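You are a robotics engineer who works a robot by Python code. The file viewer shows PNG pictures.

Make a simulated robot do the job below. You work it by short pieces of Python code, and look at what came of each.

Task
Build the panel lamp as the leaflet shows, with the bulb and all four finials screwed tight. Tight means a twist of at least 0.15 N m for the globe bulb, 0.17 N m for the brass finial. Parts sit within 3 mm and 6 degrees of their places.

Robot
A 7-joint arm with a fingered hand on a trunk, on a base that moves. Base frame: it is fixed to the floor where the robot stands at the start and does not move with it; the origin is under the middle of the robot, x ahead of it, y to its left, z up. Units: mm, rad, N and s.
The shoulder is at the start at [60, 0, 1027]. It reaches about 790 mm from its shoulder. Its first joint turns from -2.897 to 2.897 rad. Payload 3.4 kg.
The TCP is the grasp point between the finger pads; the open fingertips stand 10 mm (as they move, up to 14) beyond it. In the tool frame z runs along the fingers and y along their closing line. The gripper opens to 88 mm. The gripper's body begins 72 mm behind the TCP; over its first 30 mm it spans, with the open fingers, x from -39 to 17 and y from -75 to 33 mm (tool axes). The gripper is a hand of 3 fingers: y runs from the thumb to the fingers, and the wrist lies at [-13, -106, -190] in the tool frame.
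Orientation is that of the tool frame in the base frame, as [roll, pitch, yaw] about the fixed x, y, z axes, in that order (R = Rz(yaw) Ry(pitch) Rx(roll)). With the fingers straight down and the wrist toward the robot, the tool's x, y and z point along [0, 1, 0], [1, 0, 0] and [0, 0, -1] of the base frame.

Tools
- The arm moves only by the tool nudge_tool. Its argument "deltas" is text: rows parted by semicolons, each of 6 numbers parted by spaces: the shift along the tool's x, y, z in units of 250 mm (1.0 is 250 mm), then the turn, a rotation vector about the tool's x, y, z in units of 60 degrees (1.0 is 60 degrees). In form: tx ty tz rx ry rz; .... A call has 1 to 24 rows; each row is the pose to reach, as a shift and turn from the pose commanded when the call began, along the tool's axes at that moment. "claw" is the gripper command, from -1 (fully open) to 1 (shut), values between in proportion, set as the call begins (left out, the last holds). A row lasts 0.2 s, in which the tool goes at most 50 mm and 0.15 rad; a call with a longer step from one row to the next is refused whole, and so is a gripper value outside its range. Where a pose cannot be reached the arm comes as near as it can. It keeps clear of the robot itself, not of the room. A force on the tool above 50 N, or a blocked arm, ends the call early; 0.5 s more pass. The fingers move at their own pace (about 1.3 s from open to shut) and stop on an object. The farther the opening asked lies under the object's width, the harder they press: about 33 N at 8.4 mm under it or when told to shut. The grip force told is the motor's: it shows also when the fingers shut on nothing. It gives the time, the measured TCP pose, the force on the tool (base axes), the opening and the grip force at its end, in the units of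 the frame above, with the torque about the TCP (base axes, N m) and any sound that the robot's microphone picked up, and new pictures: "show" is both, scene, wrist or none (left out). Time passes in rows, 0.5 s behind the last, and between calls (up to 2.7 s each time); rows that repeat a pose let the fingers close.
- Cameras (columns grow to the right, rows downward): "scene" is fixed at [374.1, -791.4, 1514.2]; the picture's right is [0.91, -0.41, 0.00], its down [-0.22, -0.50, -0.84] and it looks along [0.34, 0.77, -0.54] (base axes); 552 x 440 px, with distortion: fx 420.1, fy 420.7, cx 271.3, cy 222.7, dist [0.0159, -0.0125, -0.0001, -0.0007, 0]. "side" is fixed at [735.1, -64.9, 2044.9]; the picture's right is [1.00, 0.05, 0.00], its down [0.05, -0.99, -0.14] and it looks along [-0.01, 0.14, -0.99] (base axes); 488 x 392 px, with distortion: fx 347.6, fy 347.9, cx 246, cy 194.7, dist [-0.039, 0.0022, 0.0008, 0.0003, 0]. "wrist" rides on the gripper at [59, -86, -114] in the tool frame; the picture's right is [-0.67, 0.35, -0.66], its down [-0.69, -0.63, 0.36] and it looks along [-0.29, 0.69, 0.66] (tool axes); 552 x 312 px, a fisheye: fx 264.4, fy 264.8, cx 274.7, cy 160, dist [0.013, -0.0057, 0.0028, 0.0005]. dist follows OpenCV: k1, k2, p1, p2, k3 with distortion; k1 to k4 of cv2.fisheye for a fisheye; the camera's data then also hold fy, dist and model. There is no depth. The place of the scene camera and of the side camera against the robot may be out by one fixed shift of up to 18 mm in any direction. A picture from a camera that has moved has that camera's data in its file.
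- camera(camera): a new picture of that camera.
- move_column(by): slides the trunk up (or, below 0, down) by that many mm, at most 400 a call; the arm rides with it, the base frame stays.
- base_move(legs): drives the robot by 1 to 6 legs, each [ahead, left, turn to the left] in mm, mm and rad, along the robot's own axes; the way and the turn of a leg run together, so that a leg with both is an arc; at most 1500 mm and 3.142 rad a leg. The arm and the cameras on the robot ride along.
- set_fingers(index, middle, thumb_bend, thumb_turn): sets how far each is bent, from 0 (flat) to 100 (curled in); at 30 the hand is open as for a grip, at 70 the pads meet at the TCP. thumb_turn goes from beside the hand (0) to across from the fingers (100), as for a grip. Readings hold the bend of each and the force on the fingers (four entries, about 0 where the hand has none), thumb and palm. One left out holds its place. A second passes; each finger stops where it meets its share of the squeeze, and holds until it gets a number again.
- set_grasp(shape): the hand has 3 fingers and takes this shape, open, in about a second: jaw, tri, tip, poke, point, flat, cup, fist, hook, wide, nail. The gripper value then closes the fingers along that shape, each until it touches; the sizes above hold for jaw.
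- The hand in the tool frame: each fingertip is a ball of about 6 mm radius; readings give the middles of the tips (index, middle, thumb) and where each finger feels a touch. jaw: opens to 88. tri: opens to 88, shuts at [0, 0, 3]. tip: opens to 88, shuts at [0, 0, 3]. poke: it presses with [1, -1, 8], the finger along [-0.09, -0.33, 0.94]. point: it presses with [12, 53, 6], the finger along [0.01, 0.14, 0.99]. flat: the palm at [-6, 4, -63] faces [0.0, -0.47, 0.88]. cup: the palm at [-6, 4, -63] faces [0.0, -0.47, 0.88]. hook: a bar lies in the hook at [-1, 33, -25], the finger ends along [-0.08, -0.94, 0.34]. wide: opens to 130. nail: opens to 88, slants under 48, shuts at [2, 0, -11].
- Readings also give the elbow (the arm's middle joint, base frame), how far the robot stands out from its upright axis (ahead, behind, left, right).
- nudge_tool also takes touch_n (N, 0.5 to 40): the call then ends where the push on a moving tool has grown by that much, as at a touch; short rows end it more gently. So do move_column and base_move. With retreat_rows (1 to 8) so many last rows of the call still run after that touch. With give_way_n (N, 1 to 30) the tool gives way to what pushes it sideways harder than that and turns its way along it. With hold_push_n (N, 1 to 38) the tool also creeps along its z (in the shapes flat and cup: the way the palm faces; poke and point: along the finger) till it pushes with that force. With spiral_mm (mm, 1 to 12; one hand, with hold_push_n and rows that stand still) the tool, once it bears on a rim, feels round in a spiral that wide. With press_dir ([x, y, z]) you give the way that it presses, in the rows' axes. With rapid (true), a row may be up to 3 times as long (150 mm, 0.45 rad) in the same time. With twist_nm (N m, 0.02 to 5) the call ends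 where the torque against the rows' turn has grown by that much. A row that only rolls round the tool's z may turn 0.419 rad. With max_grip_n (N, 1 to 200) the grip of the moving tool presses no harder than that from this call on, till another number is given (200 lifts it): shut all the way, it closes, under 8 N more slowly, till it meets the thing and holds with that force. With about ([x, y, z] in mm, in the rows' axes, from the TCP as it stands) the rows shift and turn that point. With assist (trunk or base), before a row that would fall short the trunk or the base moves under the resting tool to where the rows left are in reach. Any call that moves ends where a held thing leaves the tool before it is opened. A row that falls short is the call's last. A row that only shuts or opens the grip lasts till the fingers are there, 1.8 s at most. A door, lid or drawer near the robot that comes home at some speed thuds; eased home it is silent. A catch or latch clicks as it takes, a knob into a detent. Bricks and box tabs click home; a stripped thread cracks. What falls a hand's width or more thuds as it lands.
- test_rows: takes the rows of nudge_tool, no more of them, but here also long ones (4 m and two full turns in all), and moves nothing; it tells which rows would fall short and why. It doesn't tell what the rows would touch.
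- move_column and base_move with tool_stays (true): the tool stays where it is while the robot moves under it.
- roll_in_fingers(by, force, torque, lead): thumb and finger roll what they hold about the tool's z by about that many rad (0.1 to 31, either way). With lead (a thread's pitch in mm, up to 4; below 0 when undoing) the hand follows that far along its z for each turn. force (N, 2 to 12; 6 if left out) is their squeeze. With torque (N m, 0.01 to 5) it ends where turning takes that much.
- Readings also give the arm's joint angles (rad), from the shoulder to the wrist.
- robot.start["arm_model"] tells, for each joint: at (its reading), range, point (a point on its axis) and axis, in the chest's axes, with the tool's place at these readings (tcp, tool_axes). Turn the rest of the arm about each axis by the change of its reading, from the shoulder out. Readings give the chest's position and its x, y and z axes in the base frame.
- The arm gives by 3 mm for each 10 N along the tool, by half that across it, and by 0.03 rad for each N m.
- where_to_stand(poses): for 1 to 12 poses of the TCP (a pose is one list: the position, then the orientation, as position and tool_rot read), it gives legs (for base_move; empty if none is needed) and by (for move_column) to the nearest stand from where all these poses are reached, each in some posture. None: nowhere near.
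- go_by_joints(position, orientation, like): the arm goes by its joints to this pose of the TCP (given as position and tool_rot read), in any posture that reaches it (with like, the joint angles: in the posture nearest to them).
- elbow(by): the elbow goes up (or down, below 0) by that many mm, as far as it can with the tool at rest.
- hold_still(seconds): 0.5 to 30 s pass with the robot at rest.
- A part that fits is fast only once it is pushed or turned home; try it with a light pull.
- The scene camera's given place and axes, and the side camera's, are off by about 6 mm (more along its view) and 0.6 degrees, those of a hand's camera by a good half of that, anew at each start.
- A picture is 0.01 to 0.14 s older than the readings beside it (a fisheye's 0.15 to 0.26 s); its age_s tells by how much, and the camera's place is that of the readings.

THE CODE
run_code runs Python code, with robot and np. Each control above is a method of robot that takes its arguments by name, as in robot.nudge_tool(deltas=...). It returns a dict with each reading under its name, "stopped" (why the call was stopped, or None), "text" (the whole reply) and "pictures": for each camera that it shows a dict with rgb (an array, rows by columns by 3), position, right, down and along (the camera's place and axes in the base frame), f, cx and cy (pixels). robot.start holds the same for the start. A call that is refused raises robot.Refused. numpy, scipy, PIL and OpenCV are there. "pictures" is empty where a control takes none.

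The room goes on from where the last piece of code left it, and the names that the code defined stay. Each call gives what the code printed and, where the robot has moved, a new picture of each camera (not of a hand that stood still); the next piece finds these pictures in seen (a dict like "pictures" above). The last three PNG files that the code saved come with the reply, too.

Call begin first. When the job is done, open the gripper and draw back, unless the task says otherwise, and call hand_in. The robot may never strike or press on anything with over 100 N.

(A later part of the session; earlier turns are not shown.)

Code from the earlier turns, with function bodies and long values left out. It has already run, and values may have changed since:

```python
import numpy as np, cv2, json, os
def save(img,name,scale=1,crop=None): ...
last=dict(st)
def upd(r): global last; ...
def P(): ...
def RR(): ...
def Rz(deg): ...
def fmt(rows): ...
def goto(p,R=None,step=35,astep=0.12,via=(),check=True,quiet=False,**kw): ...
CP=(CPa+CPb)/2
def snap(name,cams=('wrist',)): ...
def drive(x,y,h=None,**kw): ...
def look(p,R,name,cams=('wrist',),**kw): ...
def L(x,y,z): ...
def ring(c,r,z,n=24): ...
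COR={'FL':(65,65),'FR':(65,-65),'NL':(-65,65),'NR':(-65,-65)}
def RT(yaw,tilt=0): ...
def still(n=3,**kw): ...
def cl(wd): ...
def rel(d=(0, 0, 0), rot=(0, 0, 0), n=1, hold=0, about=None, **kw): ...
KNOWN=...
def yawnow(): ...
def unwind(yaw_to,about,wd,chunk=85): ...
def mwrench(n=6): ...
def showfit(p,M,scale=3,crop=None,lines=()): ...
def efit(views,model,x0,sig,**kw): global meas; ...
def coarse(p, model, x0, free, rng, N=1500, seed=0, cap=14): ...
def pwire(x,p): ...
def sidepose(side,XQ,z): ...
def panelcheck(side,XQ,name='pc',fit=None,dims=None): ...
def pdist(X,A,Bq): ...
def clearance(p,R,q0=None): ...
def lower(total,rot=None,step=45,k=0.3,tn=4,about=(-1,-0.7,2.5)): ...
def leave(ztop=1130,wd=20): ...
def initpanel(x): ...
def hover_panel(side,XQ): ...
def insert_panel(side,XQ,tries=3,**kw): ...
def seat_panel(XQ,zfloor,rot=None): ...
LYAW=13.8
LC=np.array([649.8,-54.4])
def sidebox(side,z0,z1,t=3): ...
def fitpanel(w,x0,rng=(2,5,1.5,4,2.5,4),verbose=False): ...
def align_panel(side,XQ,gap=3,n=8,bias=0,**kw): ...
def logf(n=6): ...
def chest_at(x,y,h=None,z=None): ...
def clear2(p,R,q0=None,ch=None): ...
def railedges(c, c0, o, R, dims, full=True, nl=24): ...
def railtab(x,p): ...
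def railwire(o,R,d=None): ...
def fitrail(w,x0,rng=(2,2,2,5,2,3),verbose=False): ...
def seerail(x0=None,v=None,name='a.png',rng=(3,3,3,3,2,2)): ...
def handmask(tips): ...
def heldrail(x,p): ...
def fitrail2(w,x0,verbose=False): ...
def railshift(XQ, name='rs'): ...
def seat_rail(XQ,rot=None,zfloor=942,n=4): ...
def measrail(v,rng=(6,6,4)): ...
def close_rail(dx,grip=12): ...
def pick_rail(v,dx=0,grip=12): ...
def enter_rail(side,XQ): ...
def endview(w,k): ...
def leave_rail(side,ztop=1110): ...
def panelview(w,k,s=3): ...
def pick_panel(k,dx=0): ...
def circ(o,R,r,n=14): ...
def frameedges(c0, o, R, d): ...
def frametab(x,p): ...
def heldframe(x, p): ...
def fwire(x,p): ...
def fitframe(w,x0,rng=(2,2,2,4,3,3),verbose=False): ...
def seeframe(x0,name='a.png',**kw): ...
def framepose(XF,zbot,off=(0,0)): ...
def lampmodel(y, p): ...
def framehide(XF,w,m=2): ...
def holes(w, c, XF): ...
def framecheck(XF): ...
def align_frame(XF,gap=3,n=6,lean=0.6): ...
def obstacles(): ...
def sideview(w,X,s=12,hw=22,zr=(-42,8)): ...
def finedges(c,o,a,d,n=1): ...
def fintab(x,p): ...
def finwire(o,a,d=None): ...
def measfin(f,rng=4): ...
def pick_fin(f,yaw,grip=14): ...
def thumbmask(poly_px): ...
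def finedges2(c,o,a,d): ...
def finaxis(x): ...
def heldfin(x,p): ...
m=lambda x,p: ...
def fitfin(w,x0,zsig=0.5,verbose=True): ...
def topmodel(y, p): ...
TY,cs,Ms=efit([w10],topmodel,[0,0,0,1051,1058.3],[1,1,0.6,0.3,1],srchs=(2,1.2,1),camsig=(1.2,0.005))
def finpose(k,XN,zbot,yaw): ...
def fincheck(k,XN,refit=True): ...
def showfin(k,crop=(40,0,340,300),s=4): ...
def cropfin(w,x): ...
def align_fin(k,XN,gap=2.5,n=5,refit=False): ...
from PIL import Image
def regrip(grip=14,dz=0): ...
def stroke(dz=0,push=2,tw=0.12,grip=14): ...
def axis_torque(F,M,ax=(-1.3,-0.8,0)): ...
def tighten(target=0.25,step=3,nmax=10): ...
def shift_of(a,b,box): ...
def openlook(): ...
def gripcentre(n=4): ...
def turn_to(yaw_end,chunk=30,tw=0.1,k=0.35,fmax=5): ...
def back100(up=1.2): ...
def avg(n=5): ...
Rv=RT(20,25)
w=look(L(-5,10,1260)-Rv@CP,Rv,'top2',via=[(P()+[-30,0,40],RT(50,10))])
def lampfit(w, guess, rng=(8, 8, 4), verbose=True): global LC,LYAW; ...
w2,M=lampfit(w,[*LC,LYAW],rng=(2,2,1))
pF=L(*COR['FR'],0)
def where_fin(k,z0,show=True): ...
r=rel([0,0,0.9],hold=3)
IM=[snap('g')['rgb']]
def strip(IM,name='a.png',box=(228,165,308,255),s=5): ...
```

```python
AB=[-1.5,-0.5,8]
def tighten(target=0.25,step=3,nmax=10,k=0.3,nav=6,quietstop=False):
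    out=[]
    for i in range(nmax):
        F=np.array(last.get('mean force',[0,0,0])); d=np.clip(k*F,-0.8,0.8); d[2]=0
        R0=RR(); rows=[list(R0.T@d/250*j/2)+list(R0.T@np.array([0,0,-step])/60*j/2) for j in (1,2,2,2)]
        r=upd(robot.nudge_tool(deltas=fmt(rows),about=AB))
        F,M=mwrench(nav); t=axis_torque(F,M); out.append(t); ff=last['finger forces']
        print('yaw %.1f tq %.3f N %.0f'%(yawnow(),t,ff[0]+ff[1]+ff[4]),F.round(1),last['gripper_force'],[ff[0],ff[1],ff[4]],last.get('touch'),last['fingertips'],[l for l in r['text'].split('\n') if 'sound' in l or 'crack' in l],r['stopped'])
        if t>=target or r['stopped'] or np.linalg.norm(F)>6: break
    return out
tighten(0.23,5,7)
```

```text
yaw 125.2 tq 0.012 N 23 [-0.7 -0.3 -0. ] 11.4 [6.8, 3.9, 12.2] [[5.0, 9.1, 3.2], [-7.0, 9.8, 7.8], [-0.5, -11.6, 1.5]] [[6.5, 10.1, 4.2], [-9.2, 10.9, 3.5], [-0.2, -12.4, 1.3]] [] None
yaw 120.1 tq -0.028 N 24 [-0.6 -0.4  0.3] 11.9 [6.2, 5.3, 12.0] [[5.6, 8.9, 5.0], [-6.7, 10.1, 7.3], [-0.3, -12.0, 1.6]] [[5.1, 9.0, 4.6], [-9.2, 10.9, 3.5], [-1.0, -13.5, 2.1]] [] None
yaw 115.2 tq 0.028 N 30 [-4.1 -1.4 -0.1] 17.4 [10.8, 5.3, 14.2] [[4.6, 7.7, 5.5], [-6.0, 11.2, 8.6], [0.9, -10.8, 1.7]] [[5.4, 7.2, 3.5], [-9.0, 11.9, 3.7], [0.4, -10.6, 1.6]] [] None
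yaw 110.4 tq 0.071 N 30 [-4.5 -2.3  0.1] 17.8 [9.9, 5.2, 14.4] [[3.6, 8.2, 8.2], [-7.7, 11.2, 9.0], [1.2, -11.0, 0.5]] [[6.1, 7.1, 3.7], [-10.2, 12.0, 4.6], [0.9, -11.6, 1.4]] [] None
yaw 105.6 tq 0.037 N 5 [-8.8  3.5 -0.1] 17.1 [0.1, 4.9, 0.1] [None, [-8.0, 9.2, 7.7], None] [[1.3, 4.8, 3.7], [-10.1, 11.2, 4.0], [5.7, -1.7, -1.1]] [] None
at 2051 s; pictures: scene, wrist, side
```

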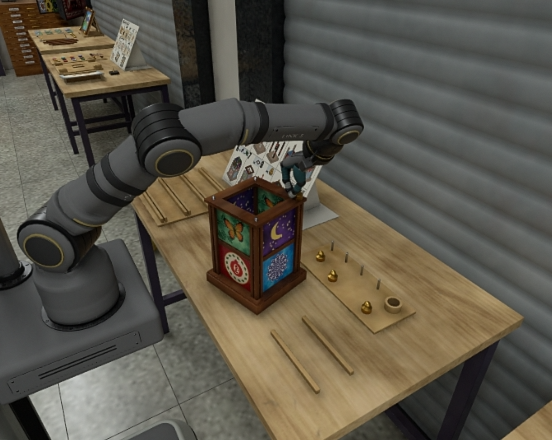

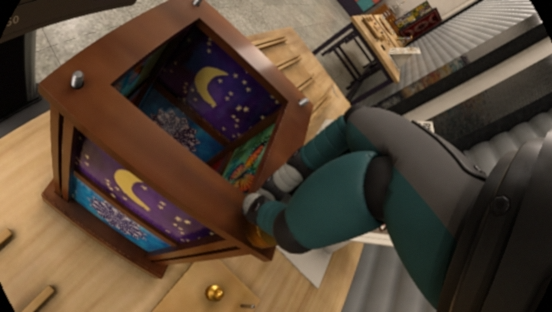

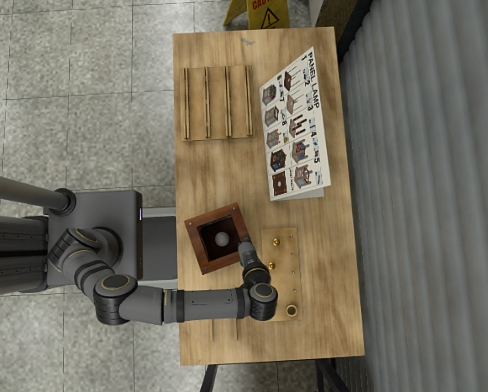

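```python
for i in range(4):
    F=np.array(last['mean force']); 
    if np.linalg.norm(F[:2])<1.2: break
    d=F/np.linalg.norm(F[:2])*2.5; d[2]=0
    rel(d,n=2,hold=3); 
    if 'mean force' not in last: upd(robot.hold_still(seconds=0.5))
    print(last['finger forces'],last['fingertips'])
w=snap('pop'); Image.fromarray(w['rgb'][140:300,190:350]).resize((960,960),Image.LANCZOS).save('a.png')
```

```text
t=2052 pos [737.5, -94.8, 1063.1] F [-8.1, 2.3, 0.6] M [0.02, 0.04, 0.05] w 5.9 gf 17.0 stop=None [-8.75, 1.67, 0.2] 
[0.0, 4.6, 0.0, 0.1, 0.1, 0.0] [[0.6, 4.4, 3.4], [-8.8, 10.4, 2.7], [5.7, -1.7, -1.1]]
t=2053 pos [736.2, -92.7, 1063.9] F [-7.9, 2.7, 0.0] M [0.01, 0.03, 0.02] w 5.9 gf 16.8 stop=None [-7.58, 2.27, -0.33] 
[0.0, 3.4, 0.0, 0.1, 0.0, 0.1] [[1.4, 3.2, 2.0], [-8.4, 8.2, 3.9], [5.3, 0.5, -2.2]]
t=2054 pos [735.9, -92.2, 1064.1] F [-3.9, 2.5, -0.2] M [0.02, 0.0, 0.01] w 5.7 gf 17.0 stop=None [-3.17, 2.57, 0.24] 
[0.0, 3.0, 0.0, 0.1, 0.1, 0.0] [[1.4, 3.2, 2.0], [-8.4, 8.2, 3.9], [5.3, 0.5, -2.2]]
t=2055 pos [733.7, -92.1, 1065.3] F [-0.3, 2.6, 0.6] M [-0.01, -0.01, 0.01] w 5.4 gf 16.7 stop=None [0.15, 2.29, -0.36] 
[0.0, 2.8, 0.0, 0.0, 0.0, 0.0] [[2.2, 2.3, 2.0], [-9.1, 6.8, 3.0], [5.8, -0.3, -2.0]]
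at 2055 s; pictures: scene, wrist, side, a.png
```

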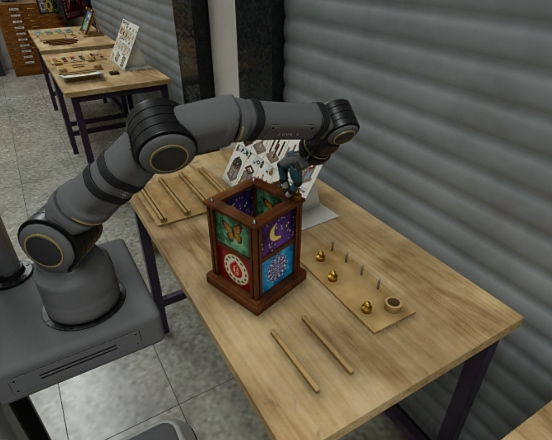

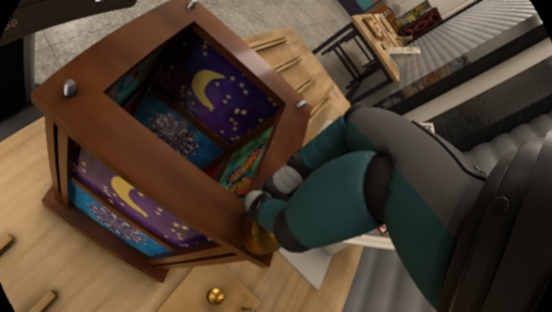

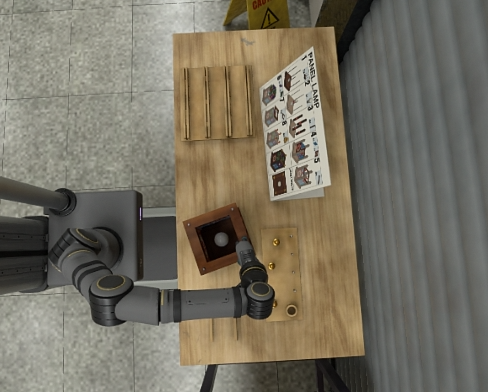

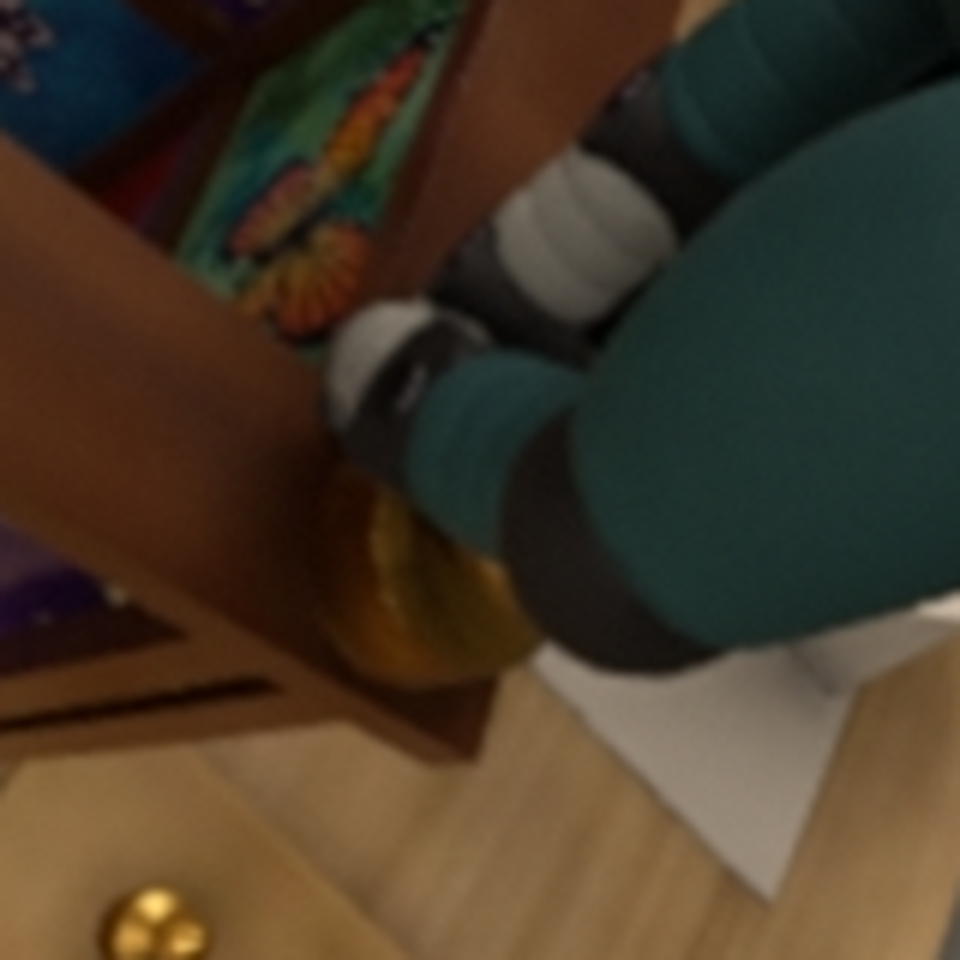

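```python
rel([-1,3,1],n=2,hold=2)
rel([0,0,30],n=6,touch_n=3)
still(5,claw=cl(36),max_grip_n=12)
pF=L(*COR['FR'],0)
goto(np.r_[pF[:2],1098]-RT(105)@[-1.5,0,0],RT(105))
upd(robot.hold_still(seconds=0.5)); w=snap('lf')
w2,M=lampfit(w,[*LC,LYAW],rng=(5,5,3))
w2,M=lampfit(w,[*LC,LYAW],rng=(2,2,1))
save(showfit(w2,M,3,lines=[ring(L(*COR[k],0),2.7,1058) for k in COR]),'a.png')
```

```text
t=2056 pos [733.5, -89.3, 1064.6] F [-0.1, 1.7, -0.7] M [0.05, 0.0, 0.01] w 1.4 gf 15.2 stop=stopped in row 4: the held thing left the tool; the commanded pose is now the measured one [-0.88, 1.62, -0.97] ['stopped in row 4: the held thing left the tool; the commanded pose is now the measured one']
t=2057 pos [733.4, -88.2, 1073.1] F [-2.2, 2.3, 1.9] M [0.01, -0.05, 0.01] w 0.3 gf 16.9 stop=stopped in row 4: the force on the tool changed by as much as was asked; the commanded pose now lies on the row's line, as far along as the tool got  ["stopped in row 4: the force on the tool changed by as much as was asked; the commanded pose now lies on the row's line, as far along as the tool got"]
t=2060 pos [742.5, -96.2, 1099.3] F [-0.1, -0.3, -0.3] M [0.04, -0.01, 0.0] w 36.5 gf 0.0 stop=None err [-2.  -0.3  1.3] 0.006
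fit [ 0.84 -0.05  0.62  1.89] +- [0.08 0.09 0.06 0.12] n 207 med 0.11 px
lamp [661.91 -60.33] 23.075463910693234 dz 1.8917593947035543
fit [ 0.   -0.   -0.    1.89] +- [0.08 0.09 0.06 0.12] n 207 med 0.11 px
lamp [661.92 -60.33] 23.07495671163761 dz 1.8926608839989847
at 2061 s; pictures: scene, wrist, side, a.png
```

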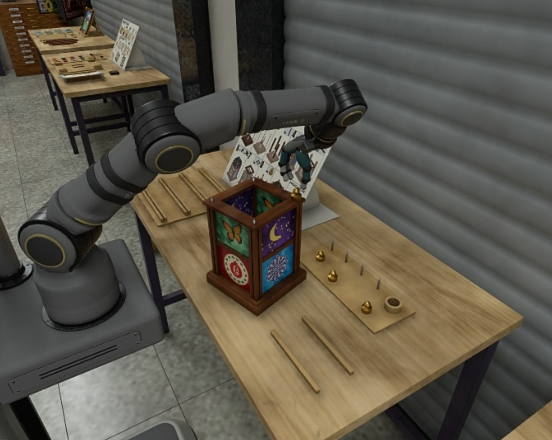

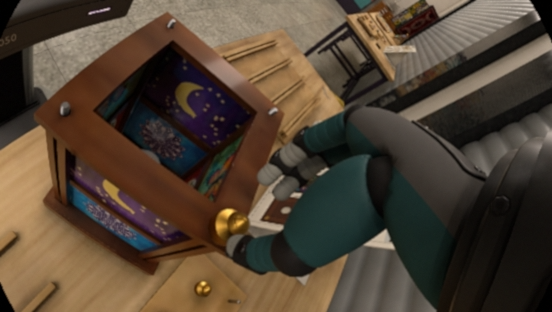

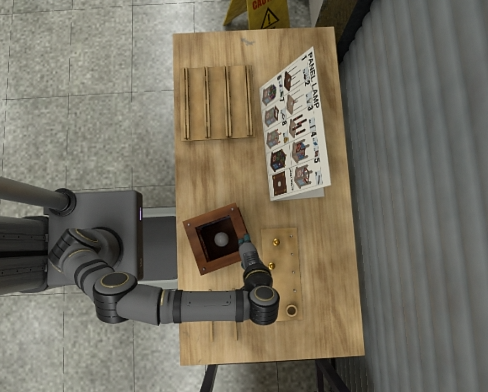

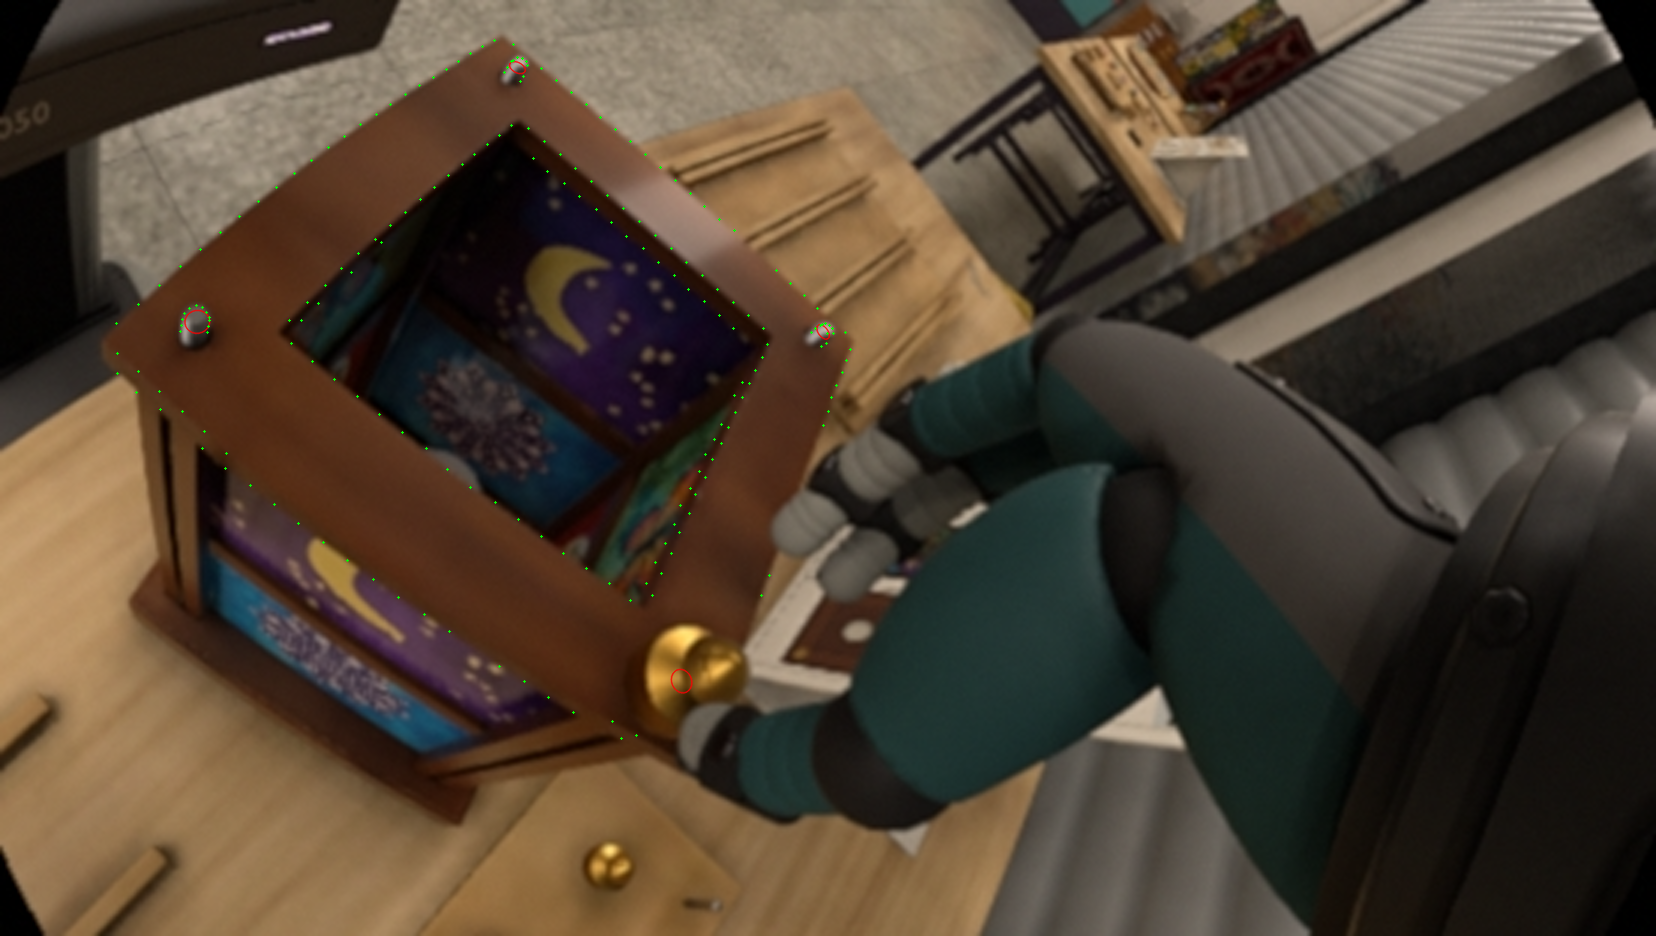

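```python
r=rel([0,0,-26],n=6,touch_n=2,hold=2)
unwind(125,[-1.5,0,8],36)
upd(robot.hold_still(seconds=0.5))
xf=where_fin('FR',P()[2]-1052,show=False)
rel(RR()@np.r_[xf[:2]-[-1.5,-0.3],0],hold=1)
r=rel([0,0,-13],n=18,touch_n=1.2); print(r['finger forces'],r.get('touch'),r['joint angles'])
r=rel([0,0,1.0],hold=3)
still(16,claw=1,max_grip_n=2.5)
def rd(n=3):
    T=[];C=[];Fg=[]
    for i in range(n):
        r=upd(robot.hold_still(seconds=0.5)); T.append(r['fingertips']); Fg.append(r['finger forces'])
        C.append([c if c is not None else [np.nan]*3 for c in (r.get('touch') or [None]*3)])
    T=np.mean(T,0); C=np.nanmean(C,0); Fg=np.mean(Fg,0)[[0,1,4]]; c=np.array([-1.5,-0.3])
    print('yaw %.0f z %.1f'%(yawnow(),P()[2]),'rt',np.linalg.norm(T[:,:2]-c,axis=1).round(1),'rc',np.linalg.norm(C[:,:2]-c,axis=1).round(1),'zt',T[:,2].round(1),'zc',C[:,2].round(1),'f',Fg.round(1),r['mean force'],r['moment'][2],'w',r['grip_width'])
    return T,C
import warnings; warnings.simplefilter('ignore')
rd()
for i in range(10):
    R0=RR(); rows=[[0,0,0]+list(R0.T@np.array([0,0,-6])/60*j/3) for j in (1,2,3,3)]
    upd(robot.nudge_tool(deltas=fmt(rows),about=[-1.5,-0.3,8])); rd()
    if np.linalg.norm(last['mean force'])>4: break
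```

```text
t=2062 pos [742.5, -94.7, 1072.7] F [0.0, -0.1, -0.9] M [-0.01, 0.01, -0.01] w 36.5 gf 0.1 stop=None [0.18, 0.25, 0.12] 
t=2064 pos [742.2, -97.1, 1072.5] F [0.1, 0.1, 0.3] M [-0.01, 0.03, 0.01] w 36.5 gf 0.1 stop=None  
fit [-2.8  -0.8  20.5   1.3   8.59] +- [0.84 0.81 0.28 2.34 3.03] n 25 med 0.08 px
XN [-2.8  -0.8  20.5   1.3   8.59] cam [ 1.31  0.59 -2.37] n 174 | need [1.07 0.63 8.63] turn [ 6.2  -6.44  0.  ]
finial in tool [-1.89 -2.09 18.38] left over [-2.11  1.17 -6.52]
t=2066 pos [745.8, -97.9, 1071.0] F [-0.3, -0.1, -1.1] M [-0.01, 0.02, -0.04] w 36.5 gf 0.1 stop=None  
t=2069 pos [743.9, -96.6, 1063.6] F [0.0, -0.2, 2.1] M [0.03, 0.03, 0.0] w 36.5 gf 0.0 stop=stopped in row 15: the force on the tool changed by as much as was asked; the commanded pose now lies on the row's line, as far along as the tool got  ["stopped in row 15: the force on the tool changed by as much as was asked; the commanded pose now lies on the row's line, as far along as the tool got"]
[0.3, 0.8, 0.0, 0.1, 0.0, 0.0] [[5.3, 24.4, 9.9], [-8.4, 23.2, 10.2], None] [0.503, 0.946, 0.695, 0.812, 0.021, 1.838, -2.028]
t=2070 pos [745.4, -97.4, 1063.7] F [-0.5, 0.8, -0.1] M [-0.01, -0.04, -0.01] w 36.5 gf 0.0 stop=None [-0.1, -0.02, -0.12] 
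yaw 125 z 1064.0 rt [15.6 16.  17.4] rc [10.8 11.7 11.6] zt [3.5 4.1 2.4] zc [3.  4.1 0.6] f [2.  1.8 1.4] [-1.69, 1.93, 0.0] -0.01 w 17.5
yaw 119 z 1063.8 rt [14.1 16.1 15.3] rc [11.7 12.9 10.9] zt [3.4 4.3 2.1] zc [2.5 2.9 0.9] f [1.8 1.1 0.7] [-2.03, 0.99, 0.04] 0.02 w 15.9
yaw 113 z 1063.9 rt [13.8 15.9 15.5] rc [11.7 13.8 11.1] zt [3.  3.5 2.8] zc [2.2 3.8 0.9] f [1.8 1.4 0.8] [-2.31, 0.71, -0.26] 0.04 w 16.0
yaw 107 z 1063.7 rt [13.8 15.9 15.5] rc [11.9 13.3 10.8] zt [3.  3.5 2.8] zc [2.7 3.9 1.2] f [1.7 1.4 0.8] [-1.74, 1.25, 0.39] 0.05 w 15.8
yaw 101 z 1064.1 rt [14.5 15.9 15.4] rc [11.5 13.5 10.9] zt [2.5 3.5 1.9] zc [3.2 7.3 0.9] f [2.6 1.7 1. ] [-2.75, 0.77, 0.11] 0.06 w 16.5
yaw 95 z 1063.2 rt [14.5 15.9 14.8] rc [12.4 12.5 10.7] zt [2.5 3.5 2.4] zc [2.9 7.1 1.9] f [3.4 1.5 1.2] [-2.74, 0.65, 0.14] 0.04 w 15.9
yaw 89 z 1063.9 rt [14.4 15.9 15. ] rc [11.3 12.5 10.8] zt [2.7 3.5 1.6] zc [3.1 4.5 2. ] f [2.4 0.9 1.4] [-1.63, 2.07, 0.03] -0.01 w 16.9
yaw 83 z 1064.3 rt [13.9 15.2 15.3] rc [11.6 11.8 11.8] zt [3.8 3.6 1.4] zc [2.7 3.7 1.8] f [2.1 0.9 1.3] [-1.31, 1.63, 0.03] -0.01 w 15.6
yaw 77 z 1064.1 rt [13.7 15.4 13.8] rc [11.8 12.7 10.7] zt [4.3 4.2 1.8] zc [3.3 3.2 0.9] f [2.3 1.  1.4] [-1.96, 1.84, 0.13] 0.03 w 15.9
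yaw 71 z 1064.0 rt [13.7 15.6 14.9] rc [11.8 13.4 10.7] zt [4.3 3.9 1.7] zc [3.  4.1 1. ] f [2.5 1.4 0.7] [-1.1, 3.24, -0.1] 0.05 w 15.1
yaw 65 z 1064.1 rt [13.7 15.7 16. ] rc [11.9 13.1 10.9] zt [4.3 4.  1.8] zc [2.8 4.3 0.8] f [3.4 1.3 0.7] [-1.36, 3.32, 0.13] -0.01 w 16.0
at 2101 s; pictures: scene, wrist, side
```

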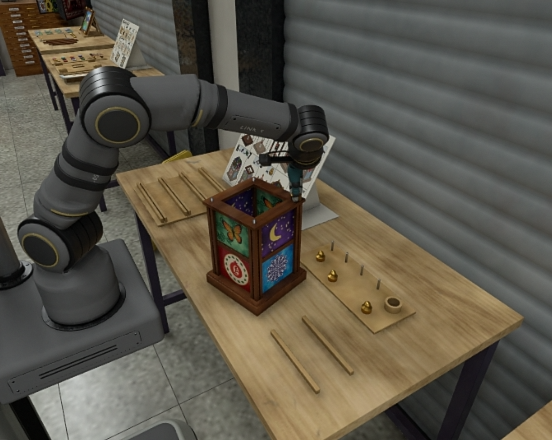

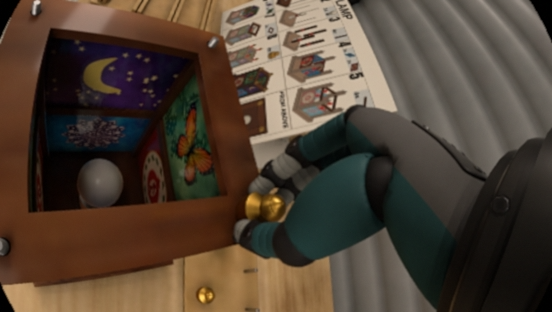

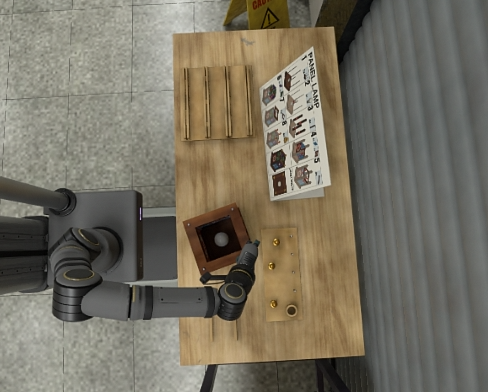

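```python
still(4,claw=cl(30)); rel([-0.8,1.0,0.3],hold=1)
for i in range(7):
    still(12,claw=1,max_grip_n=2.5); rd()
    still(3,claw=cl(28))
    R0=RR(); rows=[[0,0,0]+list(R0.T@np.array([0,0,10])/60*j/3) for j in (1,2,3,3)]
    upd(robot.nudge_tool(deltas=fmt(rows),about=[-1.5,-0.3,8]))
print('heights')
for i in range(7):
    upd(robot.nudge_tool(deltas=fmt([list(RR().T@np.array([0,0,2.0])/250)+[0,0,0]]*3)))
    still(16,claw=1,max_grip_n=2.5); rd()
    still(3,claw=cl(28))
```

```text
t=2103 pos [743.4, -94.8, 1064.7] F [0.6, -1.5, -0.2] M [-0.04, 0.05, 0.01] w 31.5 gf 0.2 stop=None  
yaw 65 z 1064.4 rt [15.7 17.4 17.1] rc [11.2 13.5 11.7] zt [3.  3.  3.1] zc [1.2 2.6 1.3] f [0.9 2.1 2.1] [0.21, 0.97, 0.0] 0.05 w 19.5
yaw 75 z 1063.8 rt [16.3 16.8 16.1] rc [12.7 12.9 10.7] zt [3.2 3.3 2.9] zc [2.2 3.2 2. ] f [1.4 1.3 2.8] [-0.9, -0.12, -0.27] 0.0 w 16.8
yaw 85 z 1063.9 rt [17.  17.3 14.8] rc [11.4 12.4 10.3] zt [4.2 4.  3.2] zc [2.8 3.1 3. ] f [1.2 1.4 3.6] [0.16, -0.79, 0.24] -0.06 w 15.7
yaw 95 z 1064.0 rt [16.7 17.8 15.8] rc [12.1 12.5 10.8] zt [3.4 3.8 2.9] zc [3.5 2.9 2.9] f [2.  1.2 3.8] [-0.14, -0.95, 0.07] 0.02 w 16.1
yaw 105 z 1064.5 rt [14.6 16.3 18. ] rc [10.9 12.3 13.1] zt [3.6 3.1 2.8] zc [2.9 3.  0.9] f [1.6 1.9 1.5] [-1.03, 1.68, 0.0] -0.04 w 17.6
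yaw 115 z 1063.5 rt [14.5 14.9 15.4] rc [10.3 11.6 11.9] zt [2.7 3.9 3. ] zc [3.2 3.2 1.8] f [2.1 1.3 2.8] [-0.99, -0.33, -0.15] 0.01 w 13.8
yaw 125 z 1064.3 rt [15.  16.6 16.4] rc [10.2 11.6 11.4] zt [3.1 3.4 2.5] zc [3.  2.4 1.8] f [2.  1.2 4.1] [-0.47, -1.31, -0.28] -0.03 w 16.4
heights
yaw 135 z 1065.8 rt [15.7 17.1 16.7] rc [11.1 12.5 11.5] zt [3.1 3.3 3.4] zc [3.  3.3 3.1] f [2.  1.  3.6] [0.61, -0.47, 0.4] 0.0 w 16.9
yaw 135 z 1068.2 rt [15.1 17.4 17. ] rc [10.7 11.8 11.8] zt [3.  2.7 3.2] zc [4.9 5.2 5.2] f [2.1 0.6 3.2] [0.8, -0.63, 1.0] 0.0 w 16.6
yaw 135 z 1072.4 rt [10.2 14.3 13.5] rc [ 8.1 10.3 11. ] zt [4.1 3.2 2.7] zc [6.2 8.1 2.9] f [1.7 2.5 2.7] [-0.57, 0.58, 3.56] 0.03 w 12.2
yaw 135 z 1071.9 rt [10.1 13.4 13.5] rc [ 8.6 11.1  9.7] zt [3.4 2.6 1.6] zc [8.1 9.2 1.7] f [2.7 1.5 2.5] [-0.56, 0.57, 1.3] 0.02 w 11.1
yaw 135 z 1075.8 rt [ 9.6 13.4 14.1] rc [4.9 8.4 9.5] zt [3.5 3.9 2.1] zc [3.1 7.  3. ] f [2.7 3.6 2.4] [-2.73, 0.62, 0.95] 0.03 w 8.1
yaw 135 z 1077.9 rt [ 9.6 12.7 12.7] rc [5.5 7.2 8.7] zt [2.5 2.7 2. ] zc [5.3 5.2 4.1] f [1.6 1.4 2. ] [-1.23, 0.06, 0.29] -0.04 w 8.8
yaw 135 z 1079.9 rt [ 9.5 12.4 10.3] rc [4.9 8.  6.9] zt [3.3 3.1 3.1] zc [4.9 5.4 4.8] f [1.1 1.9 4. ] [0.04, -1.31, 1.51] 0.03 w 3.5
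at 2209 s; pictures: scene, wrist, side
```

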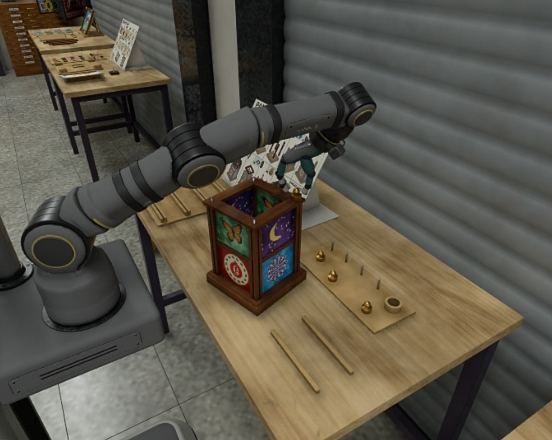

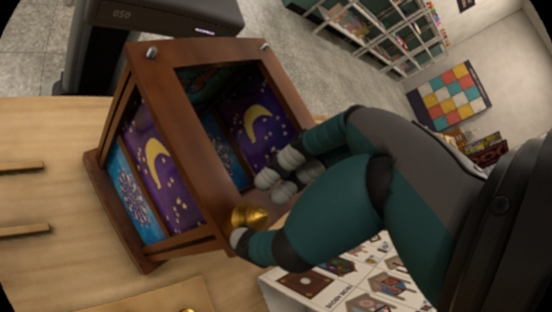

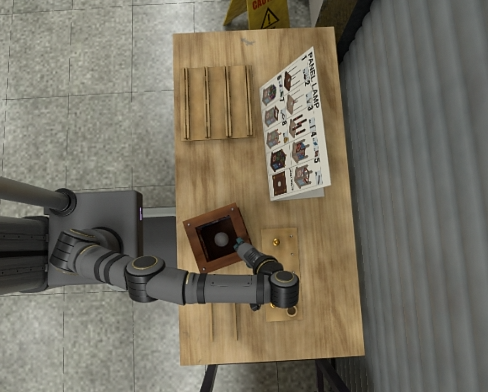

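```python
GC=np.array([-1.5,-0.3])
def circ3(p):
    A=2*(p[1:,:2]-p[0,:2]); b=(p[1:,:2]**2).sum(1)-(p[0,:2]**2).sum(); c=np.linalg.solve(A,b); return c,np.linalg.norm(p[0,:2]-c)
def feel(n=4):
    T=[];C=[];Fg=[];F=[];M=[]
    for i in range(n):
        r=upd(robot.hold_still(seconds=0.5)); T.append(r['fingertips']); Fg.append(r['finger forces']); F.append(r['mean force']); M.append(r['moment'])
        C.append([c if c is not None else [np.nan]*3 for c in (r.get('touch') or [None]*3)])
    T=np.mean(T,0); C=np.nanmean(C,0); Fg=np.mean(Fg,0)[[0,1,4]]; F=np.mean(F,0); M=np.mean(M,0)
    tq=axis_torque(F,M,(GC[0],GC[1],0)); span=0.5*(T[0,1]+T[1,1])-T[2,1]
    print('yaw %.0f tq %.3f span %.1f gf %.0f'%(yawnow(),tq,span,r['gripper_force']),'f',Fg.round(1),'F',F.round(1),'Mxy',(RR().T@M)[:2].round(2),'T',T.round(1).tolist(),'C',C.round(1).tolist())
    return dict(T=T,C=C,f=Fg,F=F,M=M,tq=tq,span=span)
def step(deg,k=0.25,n=2):
    F=np.array(last.get('mean force',[0,0,0])); d=np.clip(k*F,-0.8,0.8); d[2]=0
    R0=RR(); rows=[list(R0.T@d/250*j/n)+list(R0.T@np.array([0,0,-deg])/60*j/n) for j in list(range(1,n+1))+[n,n]]
    r=upd(robot.nudge_tool(deltas=fmt(rows),about=[float(GC[0]),float(GC[1]),8]))
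    ex=[l for l in r['text'].split('\n') if l.split(':')[0] not in KNOWN and not l.startswith('at ')]
    if ex: print(ex)
    return r
def turnback(yaw):
    while abs(yawnow()-yaw)>2:
        a=np.clip(yaw-yawnow(),-85,85)
        r=rel(rot=[0,0,a],n=int(np.ceil(abs(a)/7)),about=[GC[0],GC[1],8],touch_n=3)
        if r['stopped']: return True
    return False
still(3,claw=cl(36))
turnback(105)
rel([0,0,-7],n=3,hold=2,touch_n=2)
upd(robot.hold_still(seconds=0.5))
xf=where_fin('FR',P()[2]-1053,show=False)
rel(RR()@np.r_[xf[:2]-GC,0],hold=1)
r=rel([0,0,-13],n=18,touch_n=1.2); print(r['finger forces'],r.get('touch'),r['joint angles'])
r=rel([0,0,1.6],hold=3)
still(14,claw=1,max_grip_n=3); s=feel(5); print(circ3(s['C']),circ3(s['T']))
```

```text
t=2212 pos [743.1, -96.2, 1078.6] F [0.0, -0.8, -1.1] M [-0.01, -0.02, 0.01] w 35.0 gf 0.1 stop=None  
t=2213 pos [744.9, -96.0, 1072.2] F [-0.2, 0.6, 0.2] M [0.03, 0.02, 0.01] w 35.0 gf 0.0 stop=None [-0.06, 0.06, -0.15] 
fit [-4.23 -0.36 19.18  1.8   0.95] +- [0.33 0.45 0.35 1.36 1.18] n 41 med 0.08 px
XN [-4.23 -0.36 19.18  1.8   0.95] cam [ 0.52  0.11 -1.02] n 190 | need [-0.91  0.63  6.04] turn [ 2.09 -0.27  0.  ]
finial in tool [-4.44 -0.07 19.66] left over [ 0.91  0.55 -6.52]
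t=2214 pos [746.2, -94.7, 1072.5] F [0.4, 0.8, 0.3] M [-0.01, 0.01, 0.0] w 35.0 gf 0.1 stop=None  
t=2217 pos [745.7, -94.9, 1062.3] F [0.2, -0.4, 0.6] M [0.03, 0.03, -0.04] w 36.1 gf 0.0 stop=stopped in row 15: the force on the tool changed by as much as was asked; the commanded pose now lies on the row's line, as far along as the tool got  ["stopped in row 15: the force on the tool changed by as much as was asked; the commanded pose now lies on the row's line, as far along as the tool got"]
[0.5, 0.4, 0.1, 0.0, 0.0, 0.0] [[8.0, 25.5, 10.4], [-5.2, 22.9, 10.8], None] [0.578, 0.764, 0.578, 1.079, 0.234, 1.567, -1.855]
t=2218 pos [747.4, -95.0, 1064.9] F [-0.7, -0.7, 0.0] M [-0.01, 0.01, 0.02] w 36.1 gf 0.0 stop=None [0.06, -0.4, 0.19] 
yaw 105 tq -0.002 span 31.5 gf 3 f [2.5 0.8 1.8] F [-0.4  1.1  0.1] Mxy [-0.02  0.02] T [[5.0, 15.0, 4.3], [-9.1, 14.2, 3.2], [0.5, -16.9, 1.5]] C [[3.0, 10.9, 4.3], [-5.7, 9.9, 3.3], [-0.1, -12.0, 1.2]]
(array([-0.1 , -0.36]), np.float64(11.662282154311143)) (array([-1.2 , -0.39]), np.float64(16.594356433539467))
at 2224 s; pictures: scene, wrist, side
```

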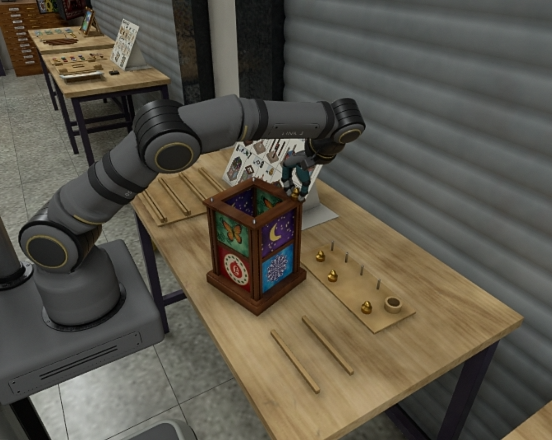

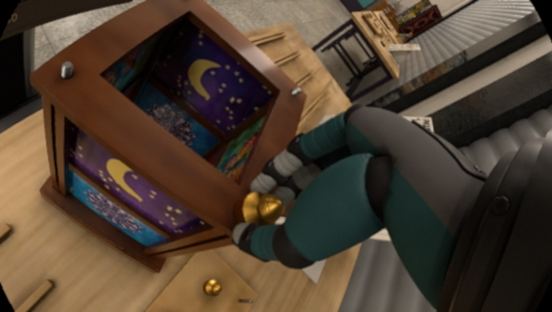

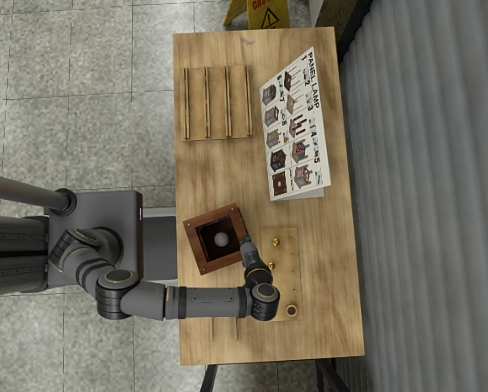

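```python
GC=np.array([-1.0,-0.4])
still(5,claw=1,max_grip_n=13); s=feel(4)
def steps(n,deg=5,target=0.22,minspan=25.5,nav=5):
    for i in range(n):
        r=step(deg); s=feel(nav)
        if r['stopped'] or s['span']<minspan or s['tq']>=target or np.linalg.norm(s['F'])>5: break
    return s
if s['span']>27: s=steps(9)
```

```text
yaw 105 tq 0.042 span 28.9 gf 13 f [ 9.9  4.4 11.3] F [-2.5  1.1 -0.2] Mxy [-0.07 -0.01] T [[6.2, 13.3, 2.7], [-8.9, 12.4, 3.0], [1.2, -16.0, 1.2]] C [[3.7, 11.2, 3.3], [-6.2, 9.4, 3.1], [0.8, -12.1, 0.7]]
yaw 100 tq 0.023 span 28.1 gf 13 f [ 9.8  4.4 12. ] F [-1.8  0.9  0. ] Mxy [-0.1  0. ] T [[5.3, 12.7, 3.9], [-8.8, 12.7, 3.3], [-0.2, -15.4, 2.4]] C [[3.9, 10.0, 3.8], [-5.8, 10.2, 3.2], [0.2, -11.7, 0.9]]
yaw 95 tq 0.071 span 29.5 gf 13 f [ 9.4  3.6 12.2] F [ 1.   0.8 -0. ] Mxy [-0.07  0.01] T [[4.5, 13.4, 3.9], [-9.0, 12.4, 3.1], [-0.5, -16.6, 1.7]] C [[5.2, 9.4, 4.1], [-6.3, 8.8, 2.4], [-0.3, -12.2, 0.8]]
yaw 90 tq 0.130 span 29.5 gf 13 f [ 9.2  2.7 12.6] F [ 1.3 -0.9  0. ] Mxy [-0.04  0.02] T [[4.4, 13.5, 4.3], [-8.9, 12.3, 2.7], [-0.5, -16.6, 1.7]] C [[4.0, 10.0, 2.8], [-7.0, 9.1, 1.8], [1.1, -12.2, 1.3]]
yaw 85 tq 0.150 span 29.1 gf 12 f [10.7  2.2 13.2] F [ 0.7 -0.2  0.1] Mxy [-0.04  0.02] T [[5.0, 12.7, 2.9], [-8.9, 12.3, 2.7], [-0.5, -16.6, 1.7]] C [[3.7, 9.7, 3.0], [-7.0, 8.7, 1.7], [0.9, -12.9, 2.1]]
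yaw 80 tq -0.078 span 25.2 gf 13 f [ 7.8  5.4 13.5] F [-6.6  1.8 -0.2] Mxy [-0.04 -0.01] T [[4.1, 10.9, 3.0], [-9.5, 11.9, 2.9], [5.1, -13.8, 1.8]] C [[3.3, 7.8, 3.1], [-8.1, 9.1, 2.6], [3.1, -10.6, 0.9]]
at 2246 s; pictures: scene, wrist, side
```

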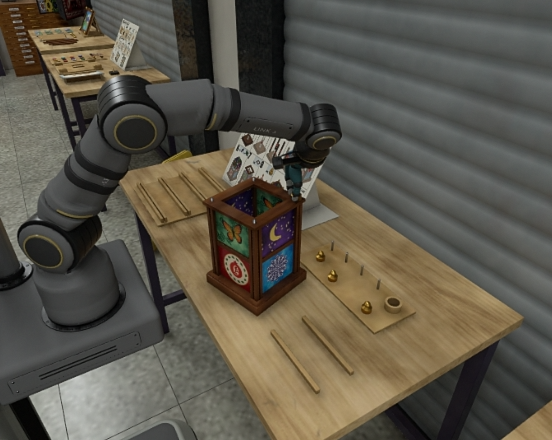

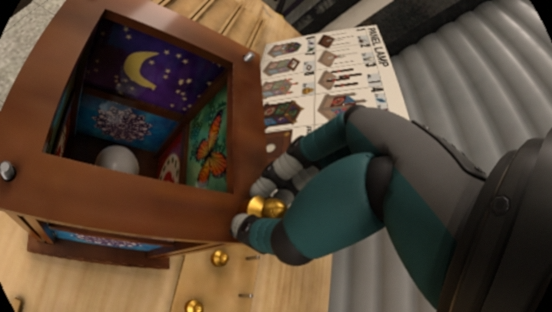

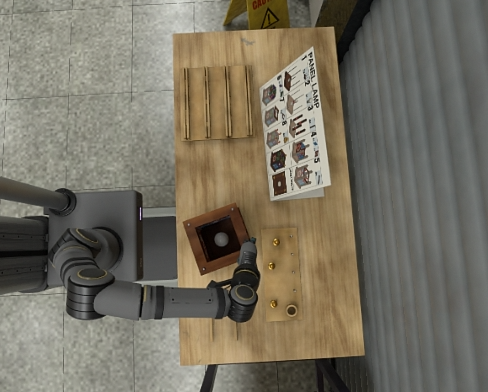

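```python
still(4,claw=cl(36)); rel([0,0,30],n=4)
r=upd(robot.set_grasp(shape='tri')); still(6,claw=cl(36))
turnback(112)
rel([0,0,-22],n=4,hold=2,touch_n=2)
upd(robot.hold_still(seconds=0.5))
xf=where_fin('FR',P()[2]-1053,show=False)
GC=np.array([2.0,-0.4])
rel(RR()@np.r_[xf[:2]-GC,0],hold=2)
xf=where_fin('FR',P()[2]-1053,show=False)
r=rel([0,0,-13],n=18,touch_n=1.2); print(r['finger forces'],r.get('touch'),r['joint angles'])
r=rel([0,0,1.4],hold=3)
xf=where_fin('FR',P()[2]-1053,show=True)
still(14,claw=1,max_grip_n=3); s=feel(5); print(circ3(s['C']),circ3(s['T']))
```

```text
t=2250 pos [746.4, -95.2, 1094.5] F [-0.1, -0.5, 0.3] M [-0.01, 0.0, 0.03] w 37.1 gf 0.0 stop=None  
t=2255 pos [746.2, -95.5, 1094.3] F [0.2, -0.3, 0.0] M [0.02, -0.02, 0.03] w 37.3 gf 0.1 stop=None  
t=2256 pos [746.1, -96.0, 1073.0] F [-0.3, 0.5, -0.1] M [0.01, -0.03, 0.01] w 37.3 gf 0.1 stop=None [0.26, -0.57, -0.12] 
fit [-1.43  0.5  20.19 -1.3   3.41] +- [0.38 0.41 0.28 1.3  1.4 ] n 42 med 0.10 px
XN [-1.43  0.5  20.19 -1.3   3.41] cam [ 0.65  0.16 -1.14] n 190 | need [-0.26 -0.09  6.66] turn [ 0.45 -3.35  0.  ]
finial in tool [-1.37  0.41 20.05] left over [ 0.19  0.06 -6.52]
t=2257 pos [749.0, -93.0, 1072.8] F [0.0, 0.4, -0.3] M [-0.02, 0.0, 0.01] w 37.3 gf 0.0 stop=None [0.25, -0.79, 0.47] 
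fit [-2.92  0.44 19.8  -8.42  5.7 ] +- [0.47 0.45 0.3  1.73 1.68] n 31 med 0.19 px
XN [-2.92  0.44 19.8  -8.42  5.7 ] cam [ 1.17  1.37 -0.6 ] n 191 | need [-4.69 -3.16  5.35] turn [-5.17 -8.13  0.  ]
finial in tool [-3.42  1.16 20.97] left over [ 6.02 -1.93 -6.53]
t=2261 pos [748.5, -93.6, 1062.7] F [0.3, 0.0, 3.4] M [0.11, 0.03, 0.03] w 35.5 gf 0.2 stop=stopped in row 17: the force on the tool changed by as much as was asked; the commanded pose now lies on the row's line, as far along as the tool got  ["stopped in row 17: the force on the tool changed by as much as was asked; the commanded pose now lies on the row's line, as far along as the tool got"]
[1.8, 1.2, 0.0, 0.0, 0.1, 0.0] [[9.6, 25.8, 10.3], [-9.8, 22.8, 10.5], None] [0.527, 0.829, 0.581, 0.967, 0.185, 1.663, -1.916]
t=2262 pos [749.4, -93.9, 1063.3] F [1.0, 0.2, 0.2] M [0.03, 0.02, 0.01] w 35.6 gf 0.0 stop=None [0.24, 0.05, -0.31] 
fit [ 1.34 -1.17 10.25 -1.5   0.64] +- [0.28 0.33 0.29 0.97 1.06] n 46 med 0.11 px
XN [ 1.34 -1.17 10.25 -1.5   0.64] cam [-0.04  0.65 -0.96] n 172 | need [-0.67 -0.02  5.62] turn [-0.82 -0.88  0.  ]
finial in tool [ 0.96 -0.59 11.14] left over [ 1.   -0.39 -6.52]
yaw 112 tq 0.001 span 31.2 gf 3 f [1.8 1.4 2.9] F [0.  0.3 0.2] Mxy [-0.01 -0.01] T [[7.2, 14.5, 3.8], [-7.5, 12.2, 2.9], [0.2, -17.9, 2.1]] C [[4.8, 10.2, 3.6], [-4.1, 9.1, 2.8], [-0.0, -12.9, 1.6]]
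(array([ 1.69, -1.21]), np.float64(11.794923843760548)) (array([ 2.11, -1.37]), np.float64(16.624308824523812))
at 2268 s; pictures: scene, wrist, side, a.png
```

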